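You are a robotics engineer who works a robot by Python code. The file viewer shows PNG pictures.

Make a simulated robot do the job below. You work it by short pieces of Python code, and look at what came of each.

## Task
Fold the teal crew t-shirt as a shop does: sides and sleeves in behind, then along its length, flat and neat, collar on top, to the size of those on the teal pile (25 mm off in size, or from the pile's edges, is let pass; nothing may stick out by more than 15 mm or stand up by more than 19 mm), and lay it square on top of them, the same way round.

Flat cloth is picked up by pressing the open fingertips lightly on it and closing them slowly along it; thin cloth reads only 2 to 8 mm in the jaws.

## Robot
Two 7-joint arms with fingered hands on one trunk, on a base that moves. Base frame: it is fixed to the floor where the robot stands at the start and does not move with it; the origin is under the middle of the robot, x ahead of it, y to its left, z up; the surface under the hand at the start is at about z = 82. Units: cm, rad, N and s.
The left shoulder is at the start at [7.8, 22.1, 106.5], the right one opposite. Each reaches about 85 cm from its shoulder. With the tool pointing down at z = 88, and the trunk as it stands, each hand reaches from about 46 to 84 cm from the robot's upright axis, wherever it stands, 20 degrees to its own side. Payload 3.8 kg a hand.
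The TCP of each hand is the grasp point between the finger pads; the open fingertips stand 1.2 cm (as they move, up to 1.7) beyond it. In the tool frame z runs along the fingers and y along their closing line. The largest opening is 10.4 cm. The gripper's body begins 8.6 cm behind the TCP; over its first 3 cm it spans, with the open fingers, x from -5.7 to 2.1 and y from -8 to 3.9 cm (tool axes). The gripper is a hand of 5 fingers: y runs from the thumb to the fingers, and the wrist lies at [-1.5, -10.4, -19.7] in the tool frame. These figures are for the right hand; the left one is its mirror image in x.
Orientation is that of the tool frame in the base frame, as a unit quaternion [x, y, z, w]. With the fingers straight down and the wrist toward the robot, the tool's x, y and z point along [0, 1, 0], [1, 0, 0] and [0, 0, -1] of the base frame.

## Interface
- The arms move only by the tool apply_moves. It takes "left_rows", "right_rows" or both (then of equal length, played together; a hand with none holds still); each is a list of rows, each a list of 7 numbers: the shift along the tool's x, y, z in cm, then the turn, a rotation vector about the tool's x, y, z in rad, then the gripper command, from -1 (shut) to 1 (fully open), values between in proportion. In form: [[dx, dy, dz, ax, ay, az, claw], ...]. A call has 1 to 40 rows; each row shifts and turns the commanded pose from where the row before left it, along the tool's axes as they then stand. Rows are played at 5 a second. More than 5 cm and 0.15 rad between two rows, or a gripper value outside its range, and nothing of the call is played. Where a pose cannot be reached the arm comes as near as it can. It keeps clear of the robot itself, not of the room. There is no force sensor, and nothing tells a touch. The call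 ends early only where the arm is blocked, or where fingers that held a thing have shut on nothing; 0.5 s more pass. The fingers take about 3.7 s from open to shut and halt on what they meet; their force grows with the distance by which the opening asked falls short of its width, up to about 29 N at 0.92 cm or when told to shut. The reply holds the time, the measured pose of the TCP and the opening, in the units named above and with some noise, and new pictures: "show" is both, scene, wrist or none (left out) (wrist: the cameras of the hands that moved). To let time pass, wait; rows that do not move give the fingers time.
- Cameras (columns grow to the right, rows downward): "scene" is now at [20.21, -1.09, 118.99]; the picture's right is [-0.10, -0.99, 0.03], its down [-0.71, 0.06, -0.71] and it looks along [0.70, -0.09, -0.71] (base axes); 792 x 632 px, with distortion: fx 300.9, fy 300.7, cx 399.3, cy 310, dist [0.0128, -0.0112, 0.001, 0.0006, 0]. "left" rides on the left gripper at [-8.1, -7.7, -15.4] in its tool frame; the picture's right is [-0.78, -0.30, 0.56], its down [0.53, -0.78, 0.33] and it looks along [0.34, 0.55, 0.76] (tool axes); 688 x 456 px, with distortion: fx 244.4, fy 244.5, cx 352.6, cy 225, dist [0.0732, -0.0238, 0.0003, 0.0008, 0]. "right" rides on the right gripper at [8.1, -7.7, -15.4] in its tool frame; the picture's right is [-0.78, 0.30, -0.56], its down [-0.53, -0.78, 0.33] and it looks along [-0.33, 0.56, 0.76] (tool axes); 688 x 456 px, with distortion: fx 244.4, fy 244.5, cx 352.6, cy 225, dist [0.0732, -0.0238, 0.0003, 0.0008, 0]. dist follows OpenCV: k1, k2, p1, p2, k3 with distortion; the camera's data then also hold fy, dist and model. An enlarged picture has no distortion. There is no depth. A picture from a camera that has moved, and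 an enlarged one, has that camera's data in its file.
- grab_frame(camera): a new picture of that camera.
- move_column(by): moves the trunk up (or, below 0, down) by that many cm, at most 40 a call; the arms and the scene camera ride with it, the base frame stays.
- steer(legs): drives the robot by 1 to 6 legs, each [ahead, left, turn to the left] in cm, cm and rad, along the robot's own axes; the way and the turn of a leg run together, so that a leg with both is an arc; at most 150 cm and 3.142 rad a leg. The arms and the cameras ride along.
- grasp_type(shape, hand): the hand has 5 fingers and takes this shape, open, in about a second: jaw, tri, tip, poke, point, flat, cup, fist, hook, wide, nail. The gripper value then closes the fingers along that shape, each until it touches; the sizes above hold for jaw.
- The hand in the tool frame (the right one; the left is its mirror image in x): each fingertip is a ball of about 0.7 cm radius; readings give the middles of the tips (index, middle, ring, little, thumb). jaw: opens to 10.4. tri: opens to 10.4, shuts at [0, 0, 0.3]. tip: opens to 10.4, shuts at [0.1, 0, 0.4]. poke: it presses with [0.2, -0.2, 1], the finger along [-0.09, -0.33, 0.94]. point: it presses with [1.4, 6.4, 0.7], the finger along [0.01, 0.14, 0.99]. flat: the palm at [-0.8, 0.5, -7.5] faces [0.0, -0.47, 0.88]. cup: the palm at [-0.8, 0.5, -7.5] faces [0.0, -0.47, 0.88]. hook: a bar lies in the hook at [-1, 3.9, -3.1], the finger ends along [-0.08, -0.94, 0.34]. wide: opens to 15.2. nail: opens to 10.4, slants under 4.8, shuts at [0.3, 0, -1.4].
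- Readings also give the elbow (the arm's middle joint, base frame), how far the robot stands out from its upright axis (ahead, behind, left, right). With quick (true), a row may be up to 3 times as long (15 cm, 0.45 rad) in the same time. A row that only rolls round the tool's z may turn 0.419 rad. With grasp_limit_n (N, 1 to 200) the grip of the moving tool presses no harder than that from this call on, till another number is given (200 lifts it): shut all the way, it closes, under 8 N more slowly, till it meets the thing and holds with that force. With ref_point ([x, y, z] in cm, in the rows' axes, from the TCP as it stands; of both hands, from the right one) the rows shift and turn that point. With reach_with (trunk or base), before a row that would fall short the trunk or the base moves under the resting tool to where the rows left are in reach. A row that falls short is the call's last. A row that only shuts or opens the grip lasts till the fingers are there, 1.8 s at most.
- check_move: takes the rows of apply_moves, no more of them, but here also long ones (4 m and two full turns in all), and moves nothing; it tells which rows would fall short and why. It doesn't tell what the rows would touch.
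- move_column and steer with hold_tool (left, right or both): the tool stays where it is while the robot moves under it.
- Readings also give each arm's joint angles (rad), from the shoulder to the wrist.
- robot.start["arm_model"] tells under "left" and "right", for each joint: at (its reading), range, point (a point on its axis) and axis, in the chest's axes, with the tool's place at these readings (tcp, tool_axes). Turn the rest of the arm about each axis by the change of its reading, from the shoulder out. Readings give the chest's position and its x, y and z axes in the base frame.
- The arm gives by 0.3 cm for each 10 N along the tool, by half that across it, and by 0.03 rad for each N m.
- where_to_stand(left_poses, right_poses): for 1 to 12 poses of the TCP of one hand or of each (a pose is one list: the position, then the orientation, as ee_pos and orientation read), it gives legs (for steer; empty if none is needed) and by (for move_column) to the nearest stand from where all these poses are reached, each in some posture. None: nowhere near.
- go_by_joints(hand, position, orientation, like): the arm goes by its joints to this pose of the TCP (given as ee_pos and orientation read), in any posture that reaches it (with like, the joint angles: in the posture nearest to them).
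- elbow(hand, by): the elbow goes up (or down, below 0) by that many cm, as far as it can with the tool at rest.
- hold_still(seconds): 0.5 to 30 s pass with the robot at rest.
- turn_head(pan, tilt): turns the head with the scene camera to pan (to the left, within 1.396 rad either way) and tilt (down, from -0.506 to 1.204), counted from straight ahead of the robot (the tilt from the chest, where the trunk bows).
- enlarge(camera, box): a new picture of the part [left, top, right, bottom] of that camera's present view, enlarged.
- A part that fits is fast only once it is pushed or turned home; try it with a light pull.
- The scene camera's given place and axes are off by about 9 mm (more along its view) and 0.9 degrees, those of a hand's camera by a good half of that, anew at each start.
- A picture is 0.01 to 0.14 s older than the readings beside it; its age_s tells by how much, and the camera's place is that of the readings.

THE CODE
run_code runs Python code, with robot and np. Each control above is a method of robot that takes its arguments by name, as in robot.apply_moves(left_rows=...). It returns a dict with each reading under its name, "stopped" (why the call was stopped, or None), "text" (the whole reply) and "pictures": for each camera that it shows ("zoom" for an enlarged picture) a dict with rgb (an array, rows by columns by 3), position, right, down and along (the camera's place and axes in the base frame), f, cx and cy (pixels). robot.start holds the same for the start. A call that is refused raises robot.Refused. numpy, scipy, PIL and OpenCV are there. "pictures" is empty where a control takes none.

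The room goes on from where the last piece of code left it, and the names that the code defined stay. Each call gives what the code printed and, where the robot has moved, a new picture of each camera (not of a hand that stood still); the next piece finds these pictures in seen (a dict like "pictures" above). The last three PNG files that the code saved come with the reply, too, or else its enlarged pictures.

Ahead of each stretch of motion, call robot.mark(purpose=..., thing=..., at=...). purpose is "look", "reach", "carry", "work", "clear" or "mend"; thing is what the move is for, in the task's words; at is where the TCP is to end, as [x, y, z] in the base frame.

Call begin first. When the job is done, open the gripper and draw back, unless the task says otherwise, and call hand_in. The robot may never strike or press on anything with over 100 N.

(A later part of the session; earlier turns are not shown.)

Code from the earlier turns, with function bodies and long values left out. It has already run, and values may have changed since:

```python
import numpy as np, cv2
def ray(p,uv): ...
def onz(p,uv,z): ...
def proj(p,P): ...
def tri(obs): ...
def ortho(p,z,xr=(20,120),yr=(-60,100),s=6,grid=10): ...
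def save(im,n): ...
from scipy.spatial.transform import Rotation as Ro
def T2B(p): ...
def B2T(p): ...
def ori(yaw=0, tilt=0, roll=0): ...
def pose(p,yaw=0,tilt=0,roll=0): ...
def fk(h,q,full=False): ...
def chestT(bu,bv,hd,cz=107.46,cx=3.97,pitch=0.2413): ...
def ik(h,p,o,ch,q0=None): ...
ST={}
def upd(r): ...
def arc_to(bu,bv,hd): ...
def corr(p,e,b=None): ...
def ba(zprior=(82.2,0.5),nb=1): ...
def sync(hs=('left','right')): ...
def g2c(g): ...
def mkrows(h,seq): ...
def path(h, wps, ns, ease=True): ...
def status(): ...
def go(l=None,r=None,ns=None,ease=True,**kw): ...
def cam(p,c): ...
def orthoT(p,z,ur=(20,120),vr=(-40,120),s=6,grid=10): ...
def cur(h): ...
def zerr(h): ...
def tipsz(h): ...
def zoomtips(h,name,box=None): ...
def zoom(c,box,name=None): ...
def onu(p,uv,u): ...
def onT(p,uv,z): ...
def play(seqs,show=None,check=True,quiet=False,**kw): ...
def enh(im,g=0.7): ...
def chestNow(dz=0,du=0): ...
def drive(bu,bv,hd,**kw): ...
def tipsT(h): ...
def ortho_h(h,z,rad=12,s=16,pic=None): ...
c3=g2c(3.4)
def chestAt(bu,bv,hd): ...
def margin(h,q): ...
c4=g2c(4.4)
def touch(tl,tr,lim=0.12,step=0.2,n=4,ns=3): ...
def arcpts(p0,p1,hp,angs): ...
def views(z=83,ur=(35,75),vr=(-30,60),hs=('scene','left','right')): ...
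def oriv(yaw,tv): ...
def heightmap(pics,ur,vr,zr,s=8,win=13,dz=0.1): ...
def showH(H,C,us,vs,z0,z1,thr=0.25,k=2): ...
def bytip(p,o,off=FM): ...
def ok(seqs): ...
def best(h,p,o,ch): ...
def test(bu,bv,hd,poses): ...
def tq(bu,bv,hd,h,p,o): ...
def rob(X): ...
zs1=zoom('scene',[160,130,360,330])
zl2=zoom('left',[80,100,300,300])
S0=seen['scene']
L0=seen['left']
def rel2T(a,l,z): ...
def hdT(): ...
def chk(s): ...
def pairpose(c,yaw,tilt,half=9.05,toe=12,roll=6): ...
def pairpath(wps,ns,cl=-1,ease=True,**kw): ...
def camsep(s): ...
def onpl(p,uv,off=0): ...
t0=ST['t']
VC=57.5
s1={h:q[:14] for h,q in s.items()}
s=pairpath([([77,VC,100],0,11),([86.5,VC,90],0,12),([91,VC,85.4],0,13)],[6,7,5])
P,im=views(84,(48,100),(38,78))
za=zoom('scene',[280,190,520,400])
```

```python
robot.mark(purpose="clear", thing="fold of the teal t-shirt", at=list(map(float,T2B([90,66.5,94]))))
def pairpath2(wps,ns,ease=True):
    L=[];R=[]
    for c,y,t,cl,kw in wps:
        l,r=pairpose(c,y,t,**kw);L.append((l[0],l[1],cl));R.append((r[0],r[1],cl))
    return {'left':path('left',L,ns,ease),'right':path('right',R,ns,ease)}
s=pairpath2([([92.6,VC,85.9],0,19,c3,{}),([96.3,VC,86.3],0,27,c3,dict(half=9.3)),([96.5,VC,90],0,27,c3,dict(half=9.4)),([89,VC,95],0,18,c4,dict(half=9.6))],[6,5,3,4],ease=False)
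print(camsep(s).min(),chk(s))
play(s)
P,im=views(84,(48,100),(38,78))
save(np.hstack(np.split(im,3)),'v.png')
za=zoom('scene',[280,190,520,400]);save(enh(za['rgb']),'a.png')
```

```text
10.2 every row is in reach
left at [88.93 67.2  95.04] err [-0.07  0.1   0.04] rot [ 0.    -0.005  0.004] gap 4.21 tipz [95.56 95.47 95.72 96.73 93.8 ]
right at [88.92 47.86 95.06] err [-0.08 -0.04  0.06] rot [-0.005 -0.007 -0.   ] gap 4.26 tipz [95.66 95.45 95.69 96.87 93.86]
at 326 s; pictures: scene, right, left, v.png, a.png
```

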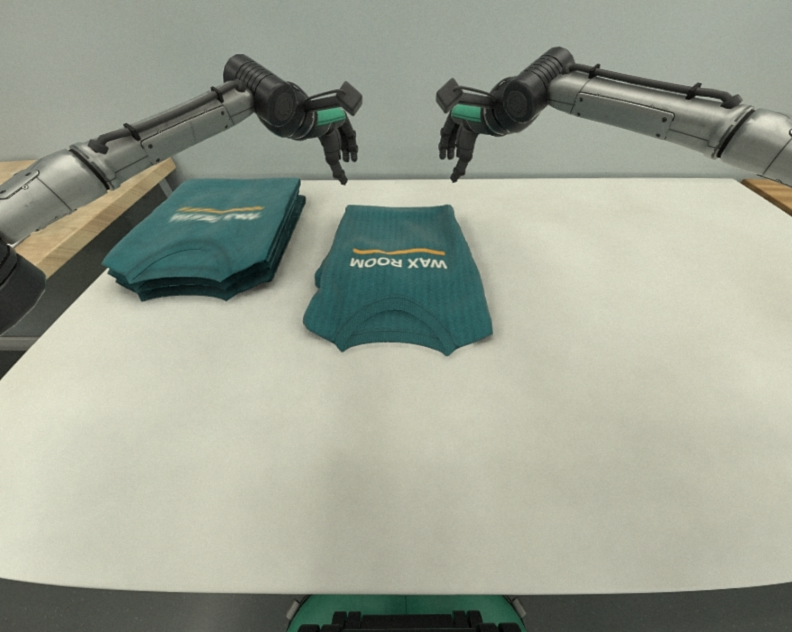

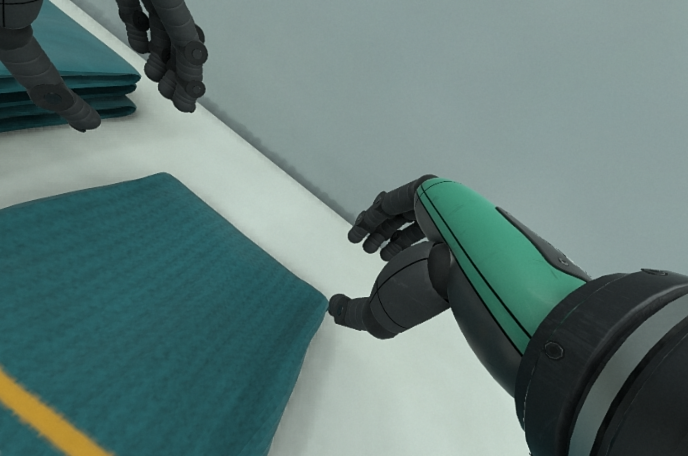

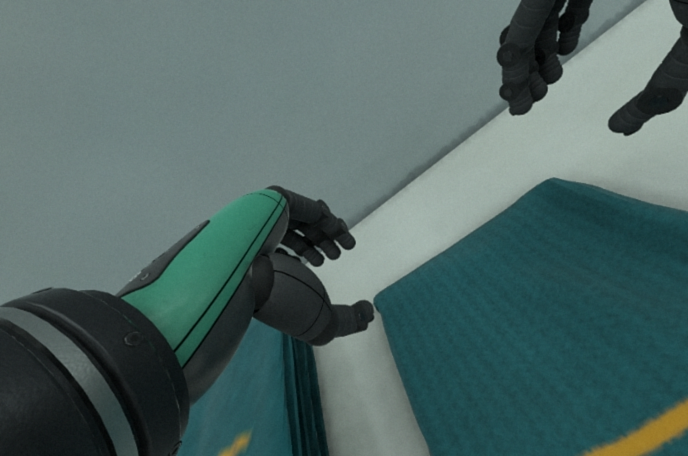

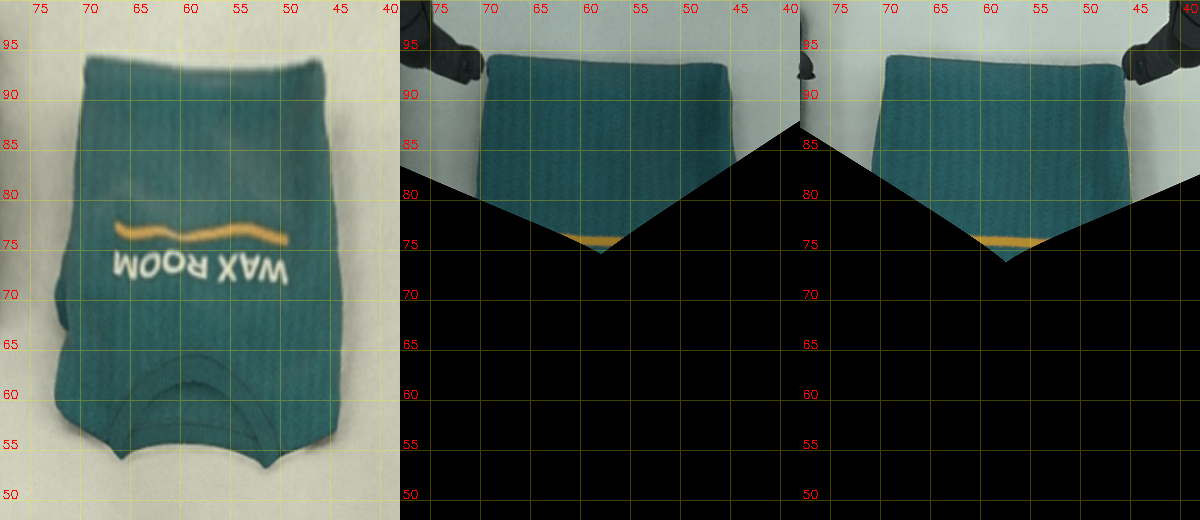

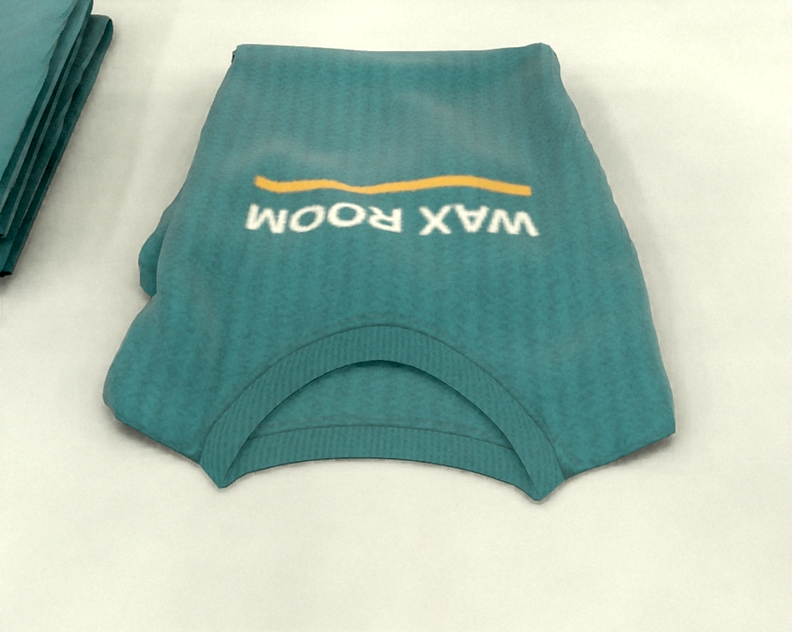

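```python
zp=zoom('scene',[90,160,330,320]);save(enh(zp['rgb']),'a.png')
zq=zoom('right',[0,0,170,150]);save(enh(zq['rgb']),'b.png')
A=cam(zp,'scene');Z=cam(za,'scene')
save(np.hstack([orthoT(A,86.3,(60,110),(72,115),14,5),orthoT(Z,83.7,(48,98),(38,78),14,5)]),'v.png')
print(B2T(A['position']))
```

```text
[ 30.31252678  58.03228872 118.82701496]
at 326 s; pictures: a.png, b.png, v.png
```

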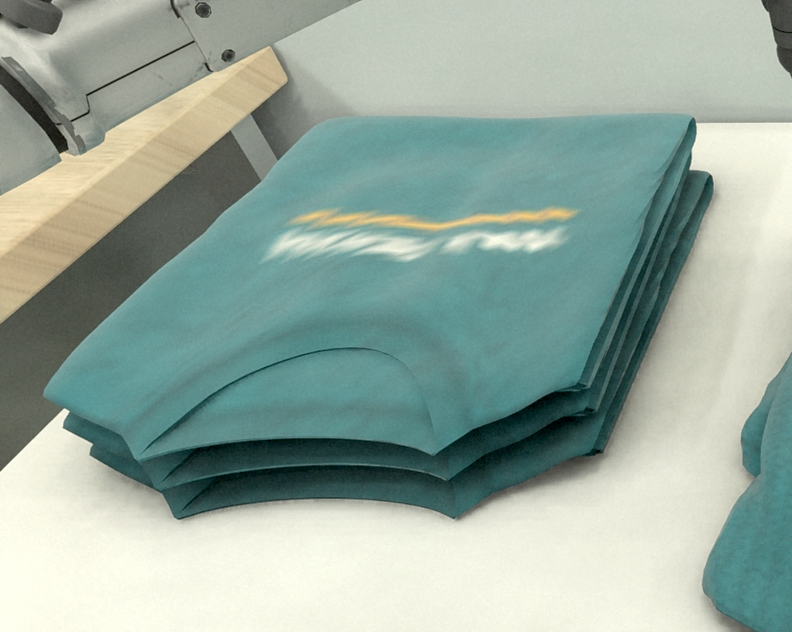

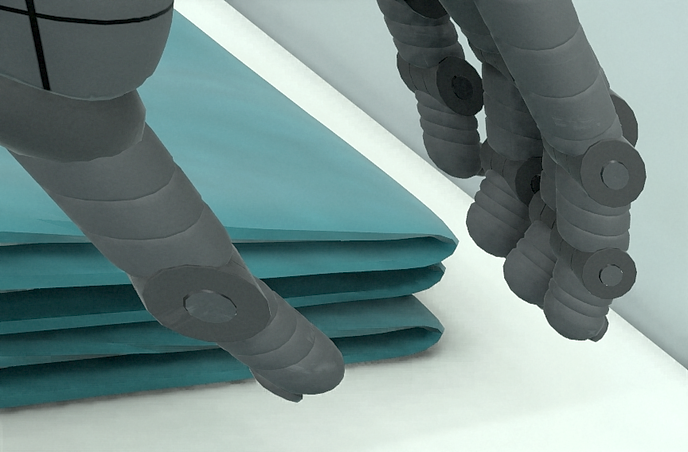

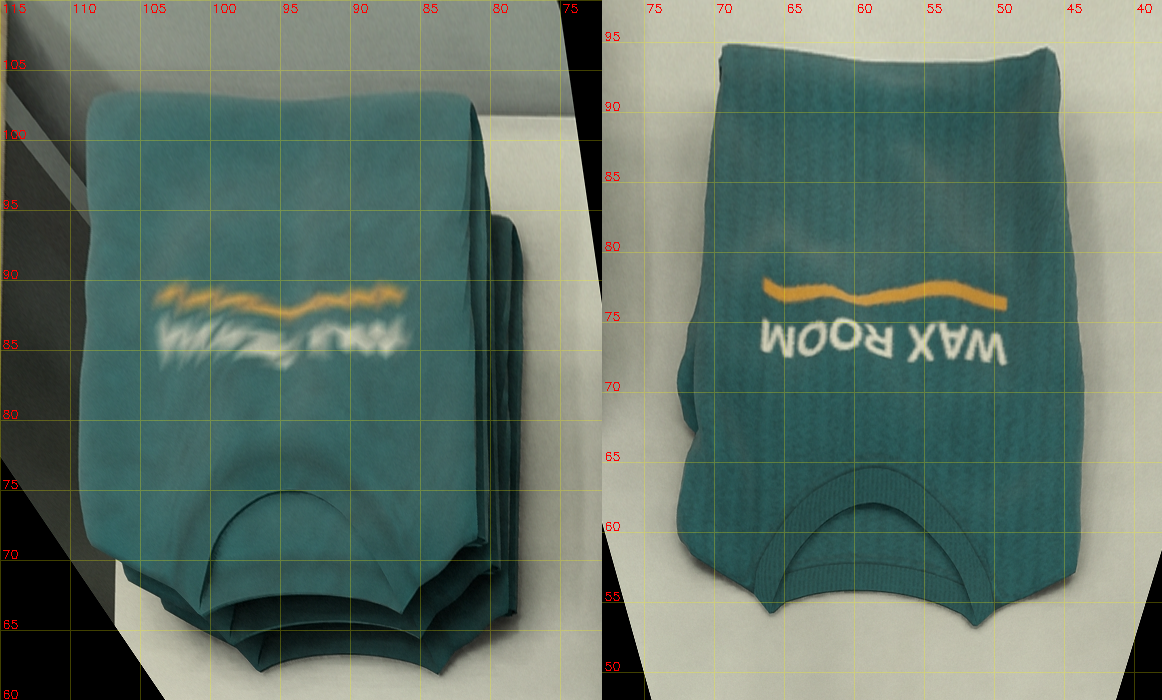

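```python
zl=zoom('left',[360,160,688,456]);zr=zoom('right',[0,160,340,456])
Lq=cam(zl,'left');Rq=cam(zr,'right')
H,C,us,vs=heightmap([Lq,Rq],(73,97),(42,74),(81.5,88),s=10,win=22)
save(showH(H,C,us,vs,82,87,k=3),'h.png')
save(np.hstack([enh(zl['rgb']),enh(zr['rgb'])]),'a.png')
```

```text
at 326 s; pictures: h.png, a.png
```

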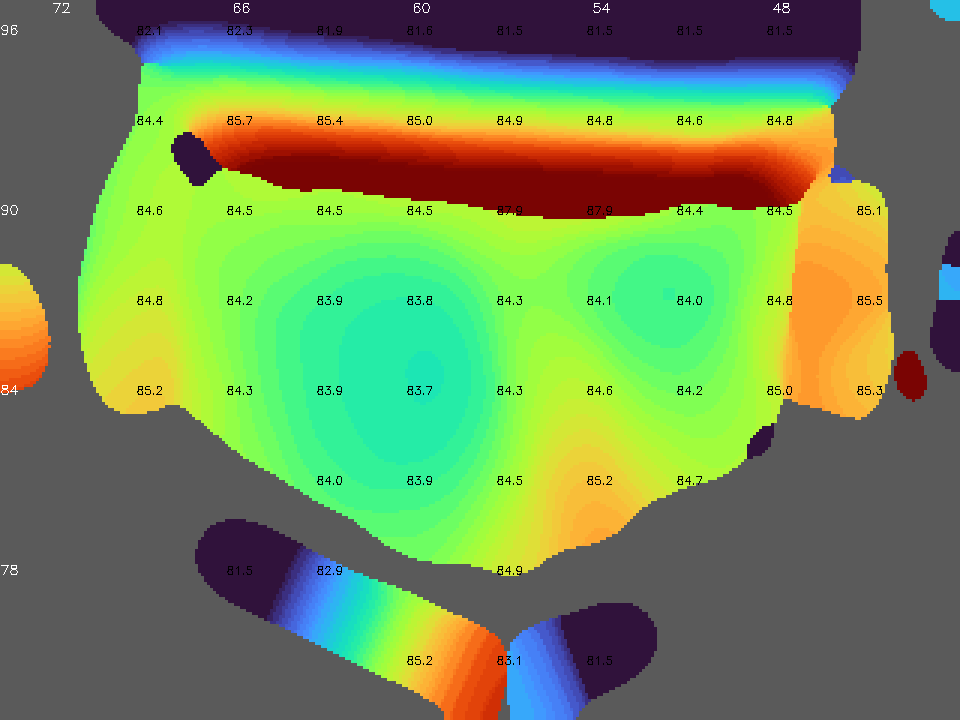

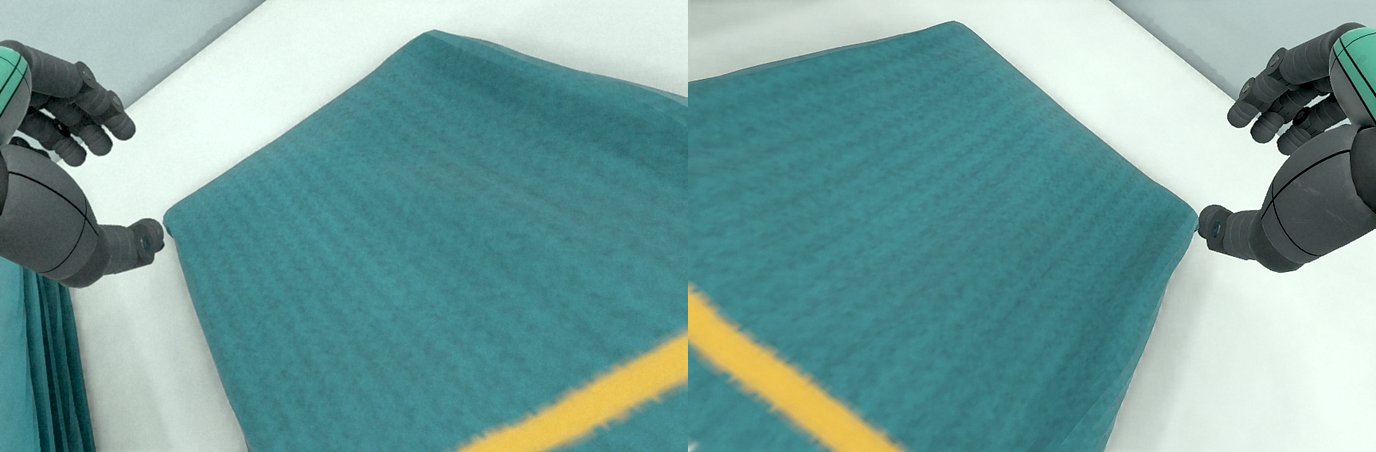

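```python
print('elbows',B2T(ST['left_elbow']).round(1),B2T(ST['right_elbow']).round(1),ST['stands out'])
Sn=cam(seen['scene'],'scene');S0c=cam(S0,'scene');Ap=cam(zp,'scene');L0c=cam(L0,'left');Zs=cam(zs1,'scene');Zl2=cam(zl2,'left')
X,e=tri([(Ap,(272,47)),(Zl2,(222,26))]);print('wood far corner',B2T(X).round(1),e)
X,e=tri([(Zs,(208,18)),(Zl2,(176,343))]);print('wood near corner',B2T(X).round(1),e)
for z in (86,88,90,92): print(z,onT(Ap,(272,47),z).round(1),onT(S0c,(197,136),z).round(1),onT(Ap,(0,270),z).round(1))
# base outline, robot frame
xx,yy,hh=-7.59,-25.71,0.652
def rob2(X): return Ro.from_euler('z',-hh).apply(np.array(X).ravel()[:3]-[xx,yy,0]).round(1).tolist()
for z in (5,15,20,25): print(z,[rob2(onz(L0c,p,z)) for p in ((560,135),(537,200),(541,262),(565,300),(615,308),(680,306),(614,251))])
for st in [(17,86,0),(17.5,86,6),(19,85,6),(19,85,10),(20,84,8)]:
    out=[]
    for c,t in (([100,94.7,89.5],12),([100,94.7,89.5],20),([105.5,94.7,90.5],30),([62,94.7,122],10)):
        l,r_=pairpose(c,0,t,half=8.8,toe=7,roll=9);out.append(test(*st,[('left',*l),('right',*r_)]))
    print(st,out)
```

```text
elbows [ 45.3  89.7 106.9] [ 45.2  25.1 110. ] [85.0, 38.0, 40.0, 39.0]
wood far corner [115.7 118.1  86.8] [np.float64(0.33), np.float64(0.33)]
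wood near corner [ 41.4 119.2  85.4] [np.float64(1.36), np.float64(1.36)]
86 [[117.2 119.6  86. ]] [[ 41.1 122.2  86. ]] [[ 83.6 119.4  86. ]]
88 [[111.9 115.8  88. ]] [[ 39.5 114.3  88. ]] [[ 80.4 115.7  88. ]]
90 [[106.7 112.1  90. ]] [[ 37.9 106.3  90. ]] [[ 77.1 111.9  90. ]]
92 [[101.4 108.3  92. ]] [[36.3 98.4 92. ]] [[ 73.9 108.2  92. ]]
5 [[17.2, -34.0, 5.0], [22.7, -8.3, 5.0], [20.8, 14.7, 5.0], [14.6, 26.1, 5.0], [3.7, 25.9, 5.0], [-8.7, 22.6, 5.0], [3.6, 8.8, 5.0]]
15 [[18.0, -27.9, 15.0], [23.0, -4.5, 15.0], [21.3, 16.3, 15.0], [15.6, 26.7, 15.0], [5.7, 26.5, 15.0], [-5.5, 23.5, 15.0], [5.7, 11.0, 15.0]]
20 [[18.4, -24.9, 20.0], [23.1, -2.7, 20.0], [21.5, 17.1, 20.0], [16.2, 27.0, 20.0], [6.7, 26.8, 20.0], [-4.0, 23.9, 20.0], [6.7, 12.0, 20.0]]
25 [[18.8, -21.9, 25.0], [23.3, -0.8, 25.0], [21.7, 17.9, 25.0], [16.7, 27.3, 25.0], [7.7, 27.1, 25.0], [-2.4, 24.4, 25.0], [7.7, 13.1, 25.0]]
(17, 86, 0) [[0.48, -0.8], [0.77, 0.44], [-0.4, -2.0], [0.34, 0.36]]
(17.5, 86, 6) [[-0.8, 0.62], [0.52, 0.74], [-2.0, 0.46], [0.41, 0.29]]
(19, 85, 6) [[0.39, 0.67], [0.73, 0.77], [-0.7, 0.62], [0.39, 0.27]]
(19, 85, 10) [[-0.9, 0.83], [0.5, 0.91], [-2.1, 0.79], [0.43, 0.33]]
(20, 84, 8) [[0.43, 0.76], [0.72, 0.84], [-0.6, 0.72], [0.4, 0.32]]
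at 326 s; pictures: none, as the robot has not moved
```

```python
robot.mark(purpose="reach", thing="top half of the teal t-shirt near its fold", at=list(map(float,T2B([90.5,66.2,84.6]))))
KW=dict(half=8.65,toe=7,roll=9);YW=-2.7;g4=g2c(4.0)
s=pairpath2([([90.0,57.6,88.5],YW,10,g4,KW),([90.1,57.6,84.7],YW,8,g4,KW)],[4,5])
print(camsep(s).min(),chk(s))
play(s)
print(tipsT('left').round(2),tipsT('right').round(2))
za=zoom('left',[280,190,440,350]);zb=zoom('right',[260,190,420,350])
save(np.hstack([enh(za['rgb']),enh(zb['rgb'])]),'a.png')
```

```text
8.6 every row is in reach
left at [90.48 66.29 84.82] err [-0.03  0.05  0.12] rot [-0.002 -0.002 -0.003] gap 4.03 tipz [84.88 84.67 84.77 85.7  84.1 ]
right at [89.63 48.96 84.77] err [-0.07 -0.    0.07] rot [ 0.006  0.002 -0.003] gap 4.07 tipz [84.86 84.57 84.6  85.62 84.07]
[[93.01 65.2  84.88]
 [93.29 66.84 84.67]
 [93.71 68.5  84.77]
 [94.08 70.19 85.7 ]
 [87.8  66.75 84.1 ]] [[92.3  49.83 84.86]
 [92.55 48.16 84.57]
 [92.64 46.46 84.6 ]
 [92.88 44.71 85.62]
 [86.93 48.89 84.07]]
at 328 s; pictures: scene, right, left, a.png
```

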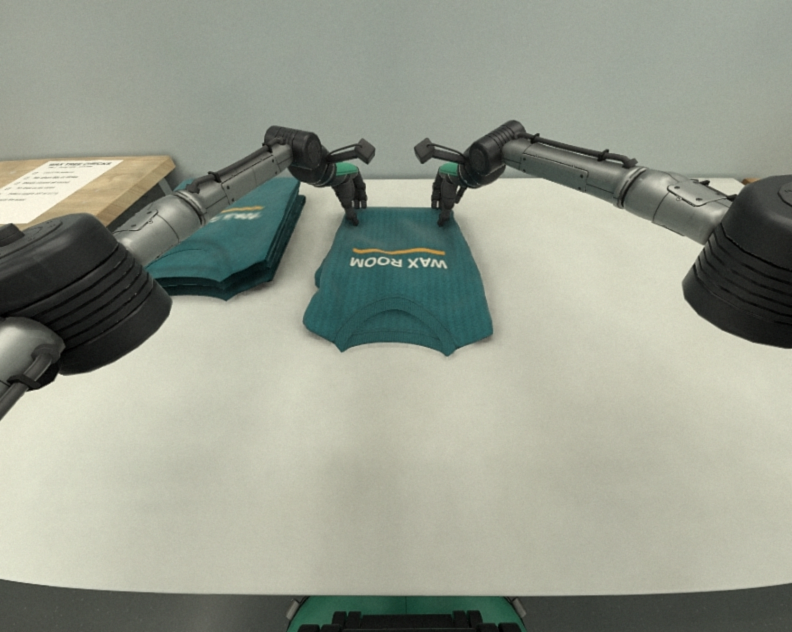

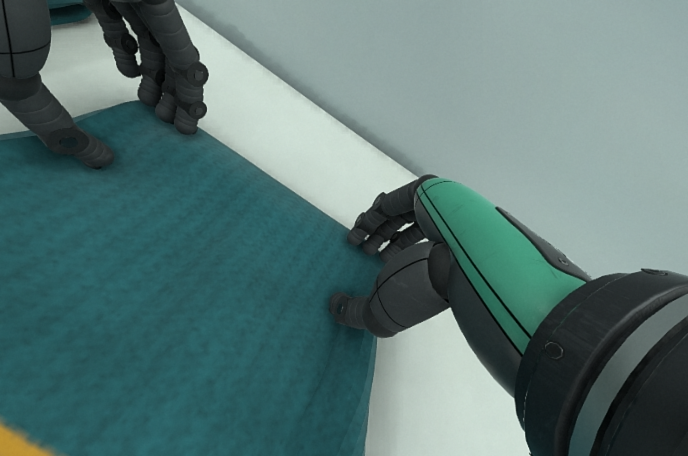

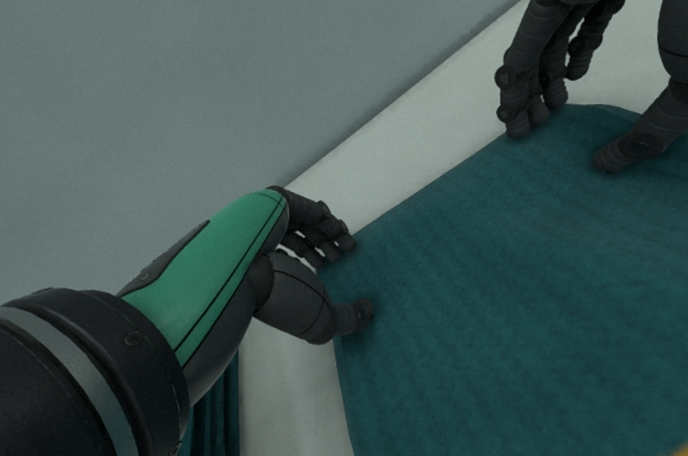

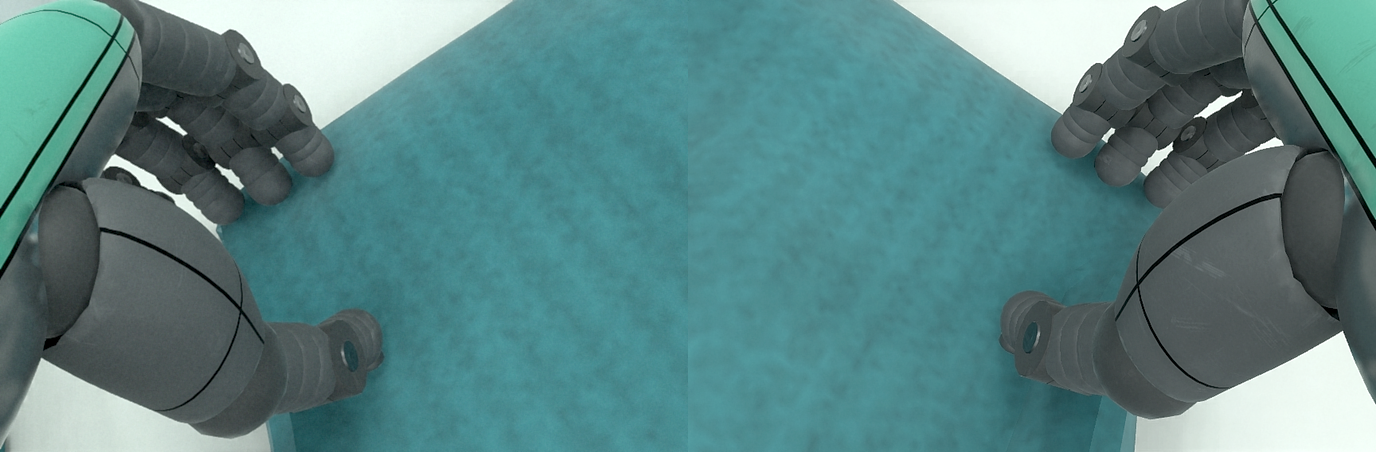

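```python
s=pairpath2([([90.1,57.6,84.3],YW,7,g4,KW),([89.5,57.63,84.3],YW,7,g2c(2.4),KW),([88.9,57.66,84.45],YW,7,-1,KW),([88.9,57.66,84.5],YW,7,-1,KW)],[2,4,6,2],ease=False)
print(chk(s))
play(s)
print(tipsT('left').round(2),tipsT('right').round(2))
za=zoom('left',[280,190,440,350]);zb=zoom('right',[260,190,420,350])
zd=zoom('right',[40,50,240,180]);ze=zoom('left',[470,70,660,190])
save(np.vstack([np.hstack([enh(za['rgb']),enh(zb['rgb'])]),np.hstack([enh(zd['rgb']),enh(ze['rgb'])])]),'a.png')
```

```text
every row is in reach
left at [89.25 66.32 84.56] err [-0.06  0.02  0.06] rot [ 0.     0.    -0.001] gap 0.28 tipz [84.41 84.16 84.06 85.17 84.6 ]
right at [88.49 49.   84.6 ] err [ 0.   -0.02  0.1 ] rot [ 0.     0.001 -0.002] gap 0.0 tipz [84.35 84.13 84.25 85.24 84.82]
[[90.33 65.22 84.41]
 [90.1  67.21 84.16]
 [90.14 69.03 84.06]
 [90.55 70.67 85.17]
 [89.01 66.13 84.6 ]] [[89.28 49.67 84.35]
 [88.96 48.01 84.13]
 [89.01 46.32 84.25]
 [89.11 44.6  85.24]
 [88.86 48.97 84.82]]
at 333 s; pictures: scene, right, left, a.png
```

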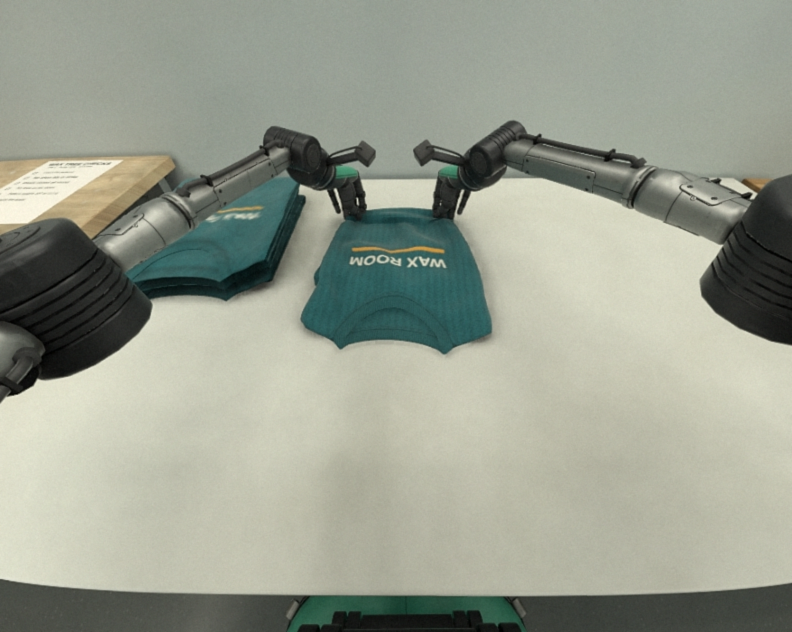

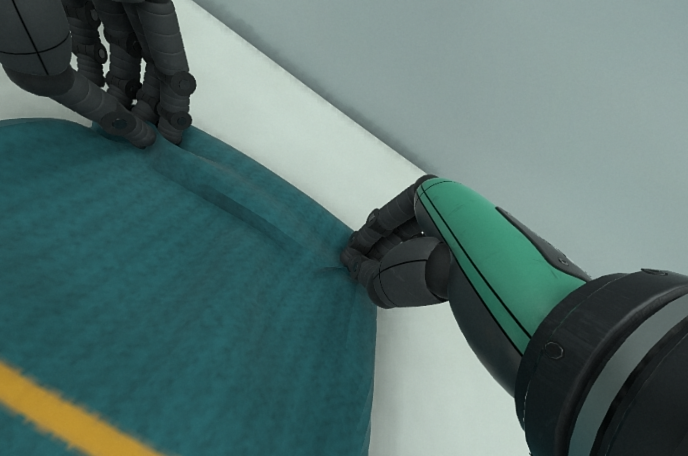

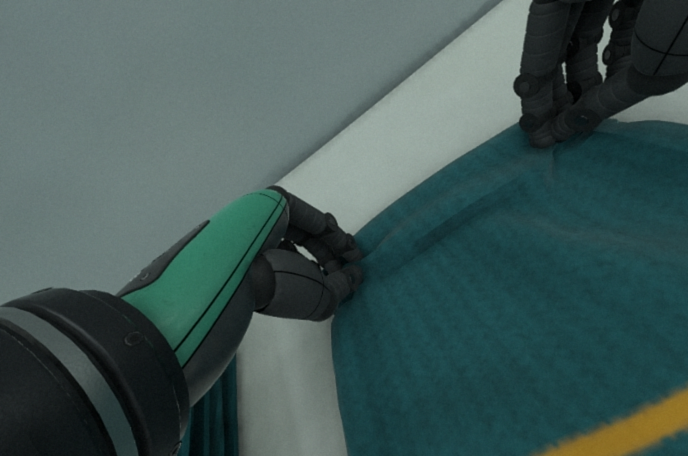

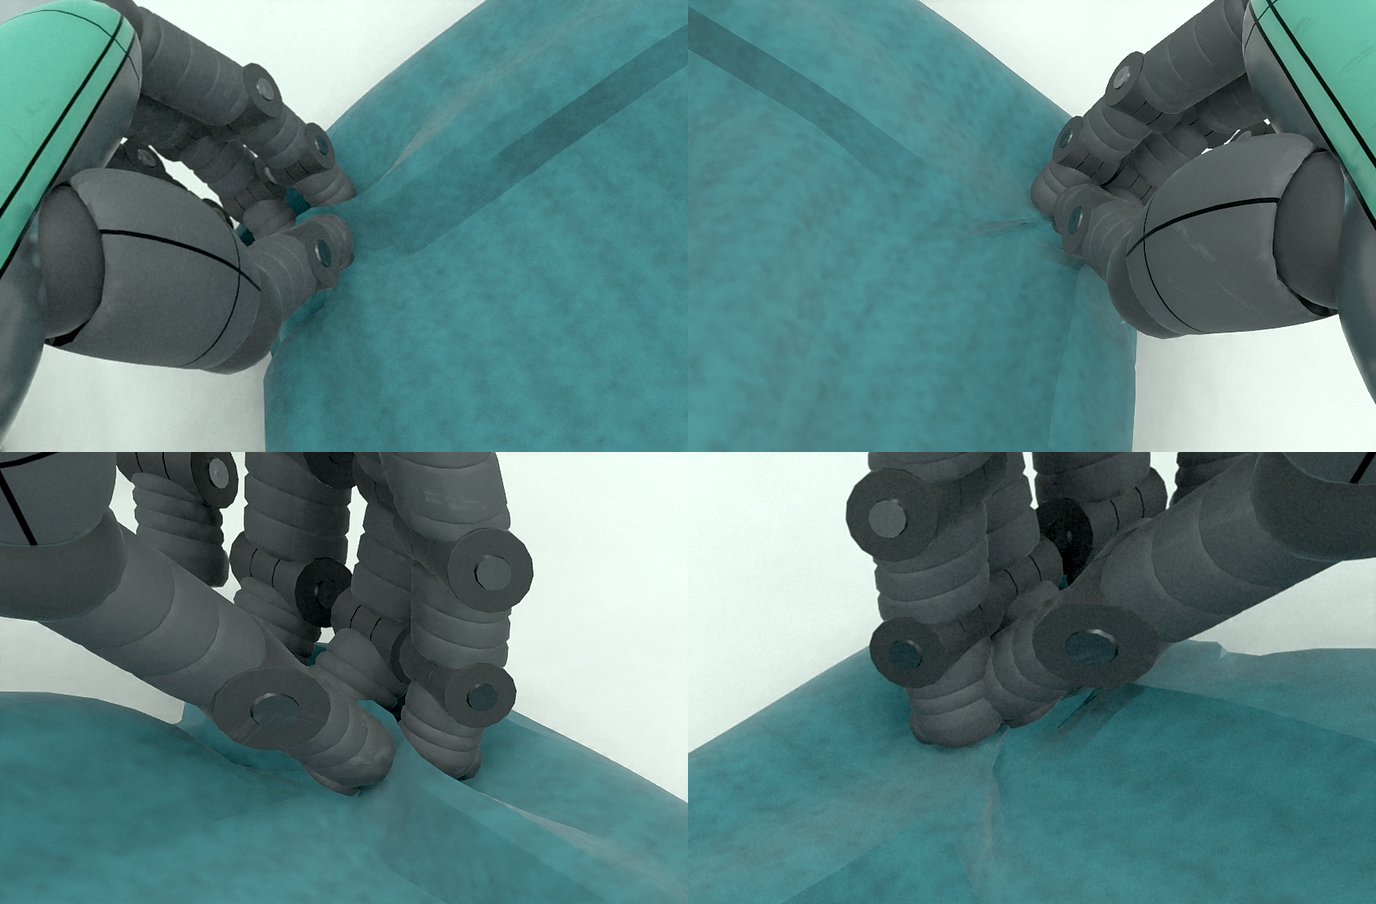

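```python
robot.mark(purpose="mend", thing="grip on the fold of the teal t-shirt", at=list(map(float,T2B([90.5,66.2,84.4]))))
g7=g2c(7.6)
s=pairpath2([([89.8,57.62,85.0],YW,7,g2c(2.5),KW),([90.1,57.6,88.3],YW,6,g7,KW),([90.1,57.6,88.3],YW,6,g7,KW)],[5,7,3],ease=False)
print(chk(s))
play(s)
zl=zoom('left',[310,100,688,456]);zr=zoom('right',[0,100,390,456])
Lq=cam(zl,'left');Rq=cam(zr,'right')
H,C,us,vs=heightmap([Lq,Rq],(78,97),(42,74),(81.5,88),s=10,win=22)
save(showH(H,C,us,vs,82,87,k=3),'h.png')
P,im=views(84,(48,100),(38,78))
save(np.hstack(np.split(im,3)),'v.png')
```

```text
every row is in reach
left at [90.46 66.29 88.4 ] err [-0.04  0.05  0.1 ] rot [-0.003  0.001 -0.003] gap 7.73 tipz [88.63 88.28 88.42 89.54 87.64]
right at [89.65 48.93 88.39] err [-0.05 -0.03  0.09] rot [ 0.001  0.002 -0.002] gap 7.5 tipz [88.48 88.26 88.44 89.52 87.62]
at 336 s; pictures: scene, right, left, h.png, v.png
```

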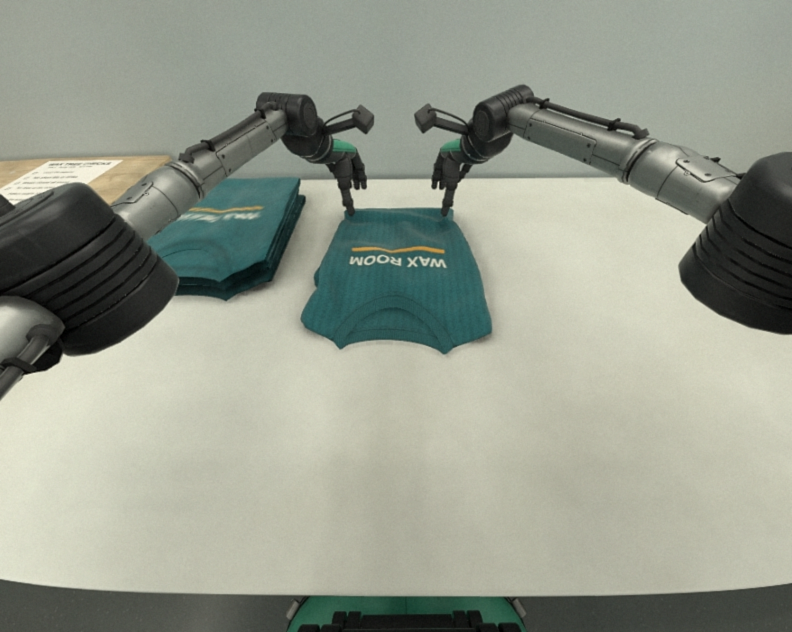

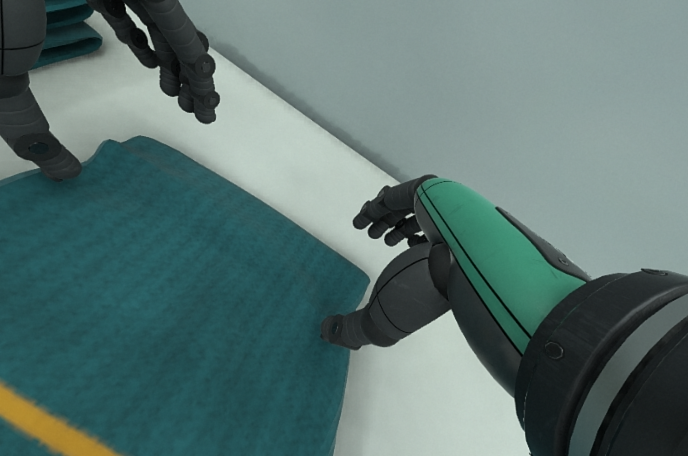

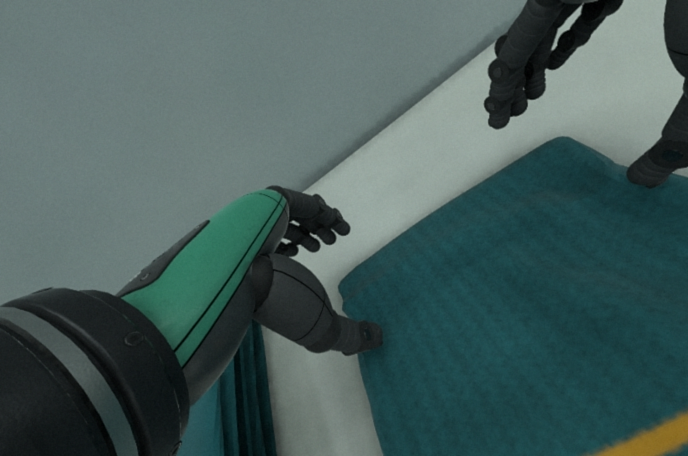

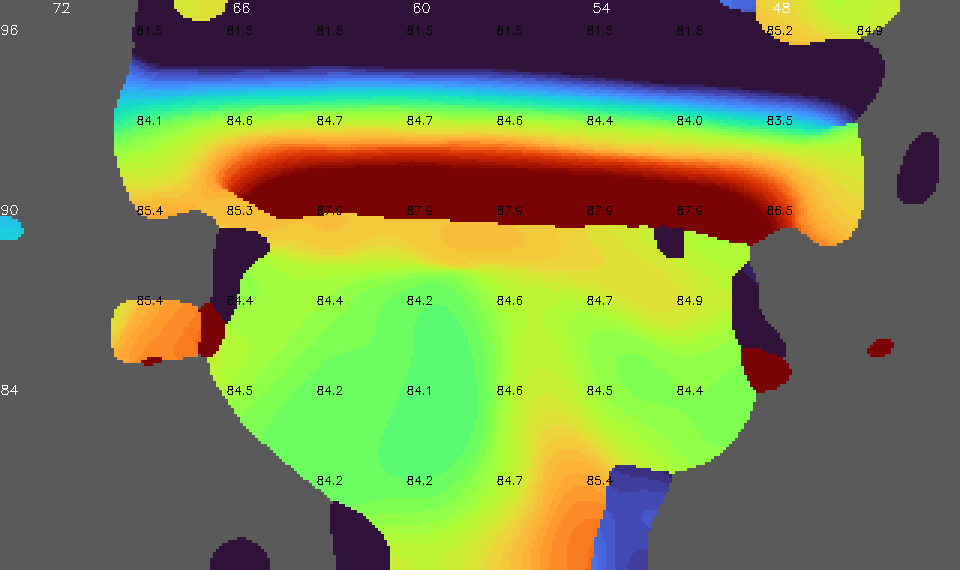

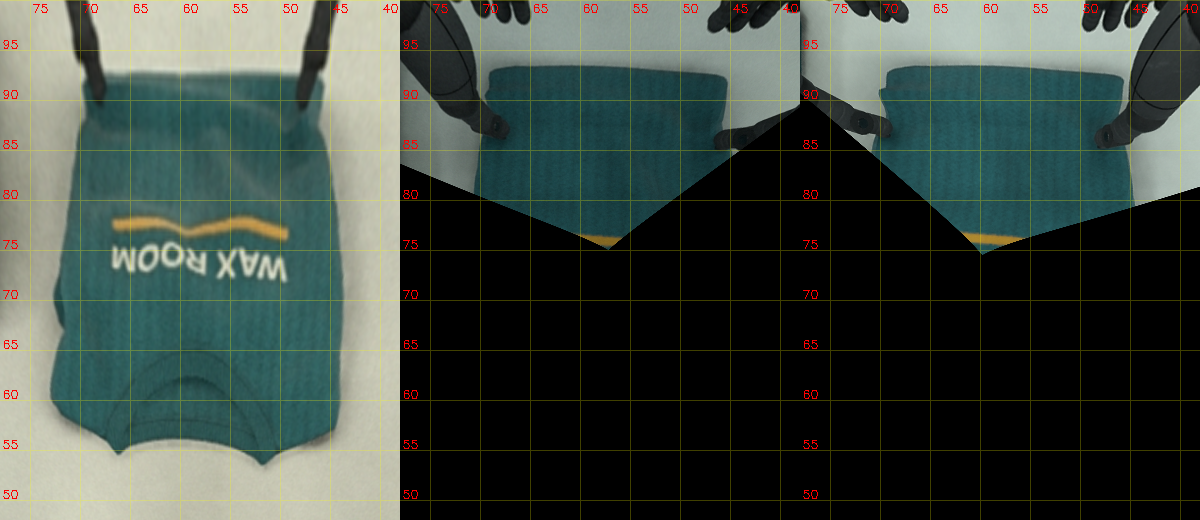

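```python
ut=86.25
s=pairpath2([([ut+4.0,57.6,86],YW,3,g2c(6.6),KW),([ut+3.9,57.6,84.05],YW,2,g2c(6.4),KW)],[3,3],ease=False)
print(camsep(s).min(),chk(s))
play(s)
print(tipsT('left').round(2),tipsT('right').round(2))
s=pairpath2([([ut+2.87,57.65,84.55],YW,11,g2c(4.6),KW),([ut+1.8,57.7,84.65],YW,18,g2c(2.6),KW)],[5,5],ease=False)
play(s)
print(tipsT('left').round(2),tipsT('right').round(2))
za=zoom('left',[280,190,440,350]);zb=zoom('right',[260,190,420,350])
zd=zoom('right',[40,50,240,180]);ze=zoom('left',[470,70,660,190])
save(np.vstack([np.hstack([enh(za['rgb']),enh(zb['rgb'])]),np.hstack([enh(zd['rgb']),enh(ze['rgb'])])]),'a.png')
```

```text
8.2 left hand would fall short: row 3, 5 (row 3: the arm is stretched; short by 0.5 cm and 0.017 rad; the last pose is in reach with the trunk moved by -15.0 cm; with reach_with the robot looks for a place from which the rows are in reach)
CHECK: left hand would fall short: row 3, 5 (row 3: the arm is stretched; short by 0.5 cm and 0.017 rad; the last pose is in reach with the trunk moved by -15.0 cm; with reach_with the robot looks for a place from which the rows are in reach)
left fingertips at the last pose, as now bent (base frame): [[112.4, 23.9, 84.0], [113.3, 25.3, 83.7], [114.3, 26.8, 83.8], [115.2, 28.1, 85.0], [105.1, 29.2, 83.6]]
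right fingertips at the last pose, as now bent (base frame): [[106.1, 10.3, 84.0], [105.6, 8.7, 83.7], [105.1, 7.0, 83.8], [104.6, 5.4, 85.0], [97.2, 12.4, 83.6]]
Traceback (most recent call last):
  File "code137", line 4, in <module>
    play(s)
    ~~~~^^^
  File "code19", line 8, in play
    if not c['text'].startswith('every row is in reach'): print('CHECK:',c['text']);raise RuntimeError('check')
                                                                                    ^^^^^^^^^^^^^^^^^^^^^^^^^^^
RuntimeError: check
at 336 s; pictures: scene
```

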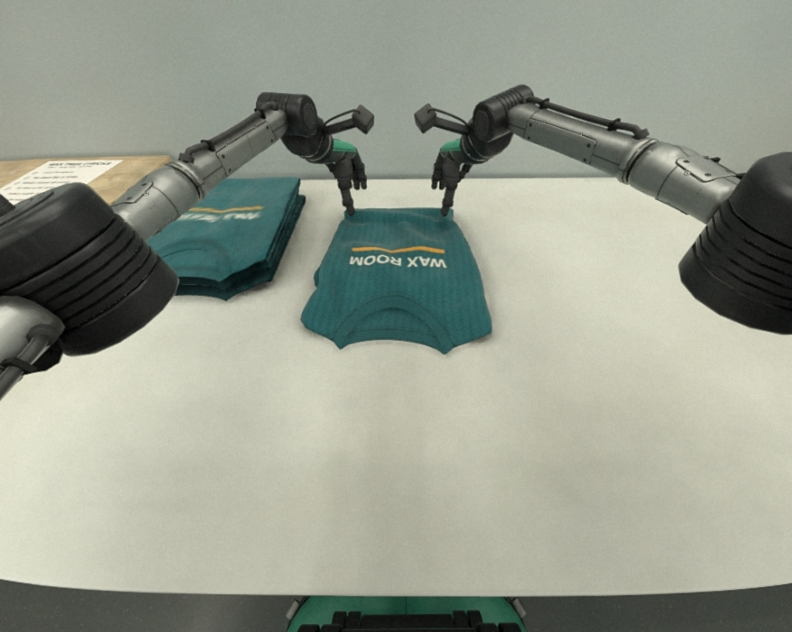

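```python
t0=ST['t']
r=drive(16,57.3,0,hold_tool='both');print(ST['t']-t0)
s=pairpath2([([ut+4.0,57.6,86],YW,3,g2c(6.6),KW),([ut+3.9,57.6,84.05],YW,2,g2c(6.4),KW)],[3,3],ease=False)
print(camsep(s).min(),chk(s))
play(s)
print(tipsT('left').round(2),tipsT('right').round(2))
za=zoom('left',[280,190,440,350]);zb=zoom('right',[260,190,420,350])
zd=zoom('right',[20,50,240,190]);ze=zoom('left',[470,70,680,200])
save(np.vstack([np.hstack([enh(za['rgb']),enh(zb['rgb'])]),np.hstack([enh(zd['rgb']),enh(ze['rgb'])])]),'a.png')
```

```text
base [15.97 57.47] 0.51 None
left at [90.39 66.48 88.36] err [-0.12  0.24  0.06] rot [-0.    -0.001  0.004] gap 7.75 tipz [88.59 88.25 88.39 89.52 87.59]
right at [89.66 49.09 88.44] err [-0.03  0.13  0.14] rot [ 0.002 -0.001  0.001] gap 7.54 tipz [88.54 88.32 88.5  89.59 87.66]
2.1000000000000227
8.2 every row is in reach
left at [90.41 66.52 84.2 ] err [-0.15  0.28  0.15] rot [-0.003 -0.002  0.004] gap 6.49 tipz [84.07 83.85 83.91 84.89 83.77]
right at [89.75 49.13 84.21] err [0.01 0.17 0.16] rot [ 0.005 -0.001  0.002] gap 6.37 tipz [84.08 83.79 83.86 84.91 83.8 ]
[[94.02 65.25 84.07]
 [94.44 66.87 83.85]
 [94.53 68.68 83.91]
 [94.86 70.27 84.89]
 [86.42 67.12 83.77]] [[93.65 50.07 84.08]
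 [93.73 48.37 83.79]
 [93.88 46.64 83.86]
 [94.16 45.07 84.91]
 [85.86 48.93 83.8 ]]
at 340 s; pictures: scene, right, left, a.png
```

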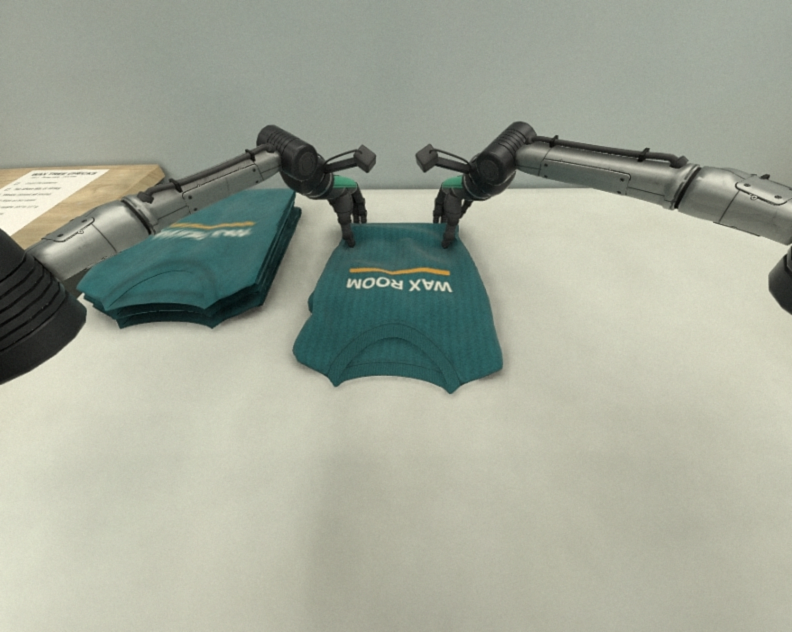

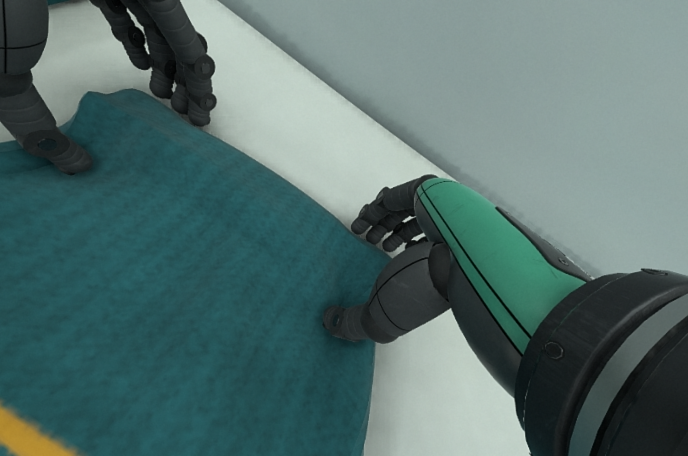

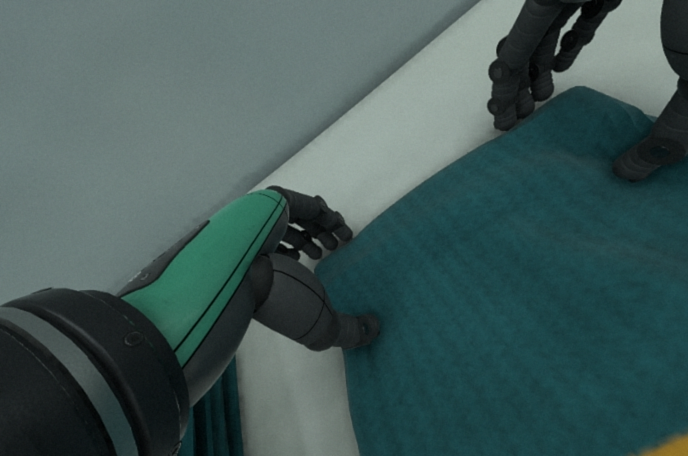

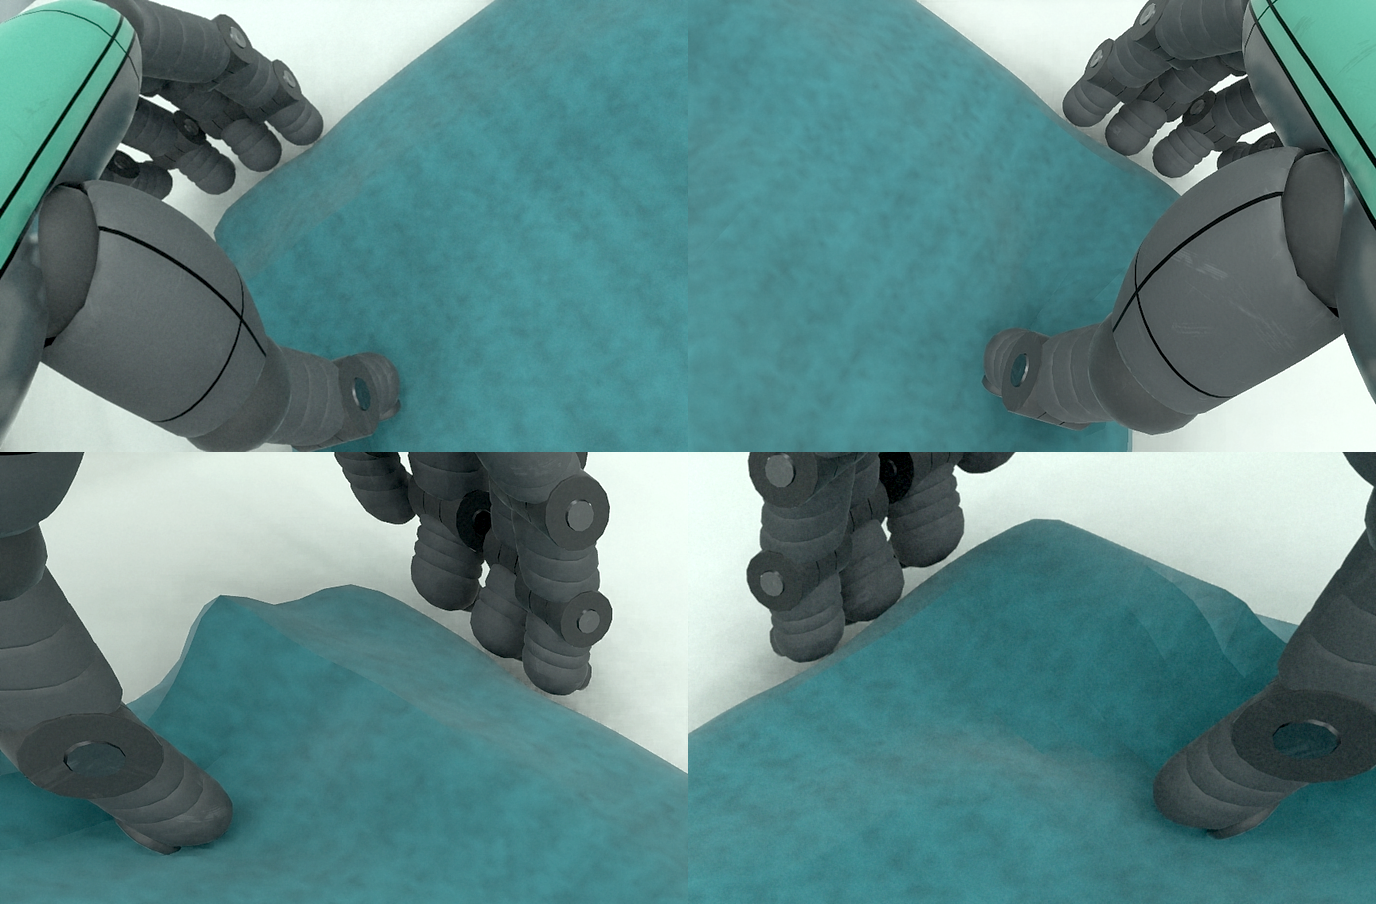

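```python
s=pairpath2([([ut+3.25,57.63,83.87],YW,0,g2c(5.1),KW),([ut+2.5,57.66,84.35],YW,9,g2c(3.7),KW),([ut+1.75,57.7,84.55],YW,17,g2c(2.4),KW)],[4,4,4],ease=False)
print(camsep(s).min(),chk(s))
play(s)
print(tipsT('left').round(2),tipsT('right').round(2))
za=zoom('left',[280,190,440,350]);zb=zoom('right',[260,190,420,350])
zd=zoom('right',[20,50,240,190]);ze=zoom('left',[470,70,680,200])
save(np.vstack([np.hstack([enh(za['rgb']),enh(zb['rgb'])]),np.hstack([enh(zd['rgb']),enh(ze['rgb'])])]),'a.png')
```

```text
8.1 every row is in reach
left at [88.34 66.56 84.58] err [-0.06  0.22  0.03] rot [ 0.004 -0.002  0.007] gap 2.21 tipz [84.76 84.67 84.66 85.67 84.32]
right at [87.62 49.17 84.72] err [0.03 0.11 0.17] rot [-0.003 -0.001 -0.003] gap 1.89 tipz [84.86 84.74 84.61 85.7  84.14]
[[89.74 65.72 84.76]
 [90.32 67.27 84.67]
 [90.39 68.87 84.66]
 [90.68 70.63 85.67]
 [87.59 66.64 84.32]] [[89.1  49.95 84.86]
 [89.58 48.32 84.74]
 [89.22 46.54 84.61]
 [89.3  44.8  85.7 ]
 [86.45 49.09 84.14]]
at 344 s; pictures: scene, right, left, a.png
```

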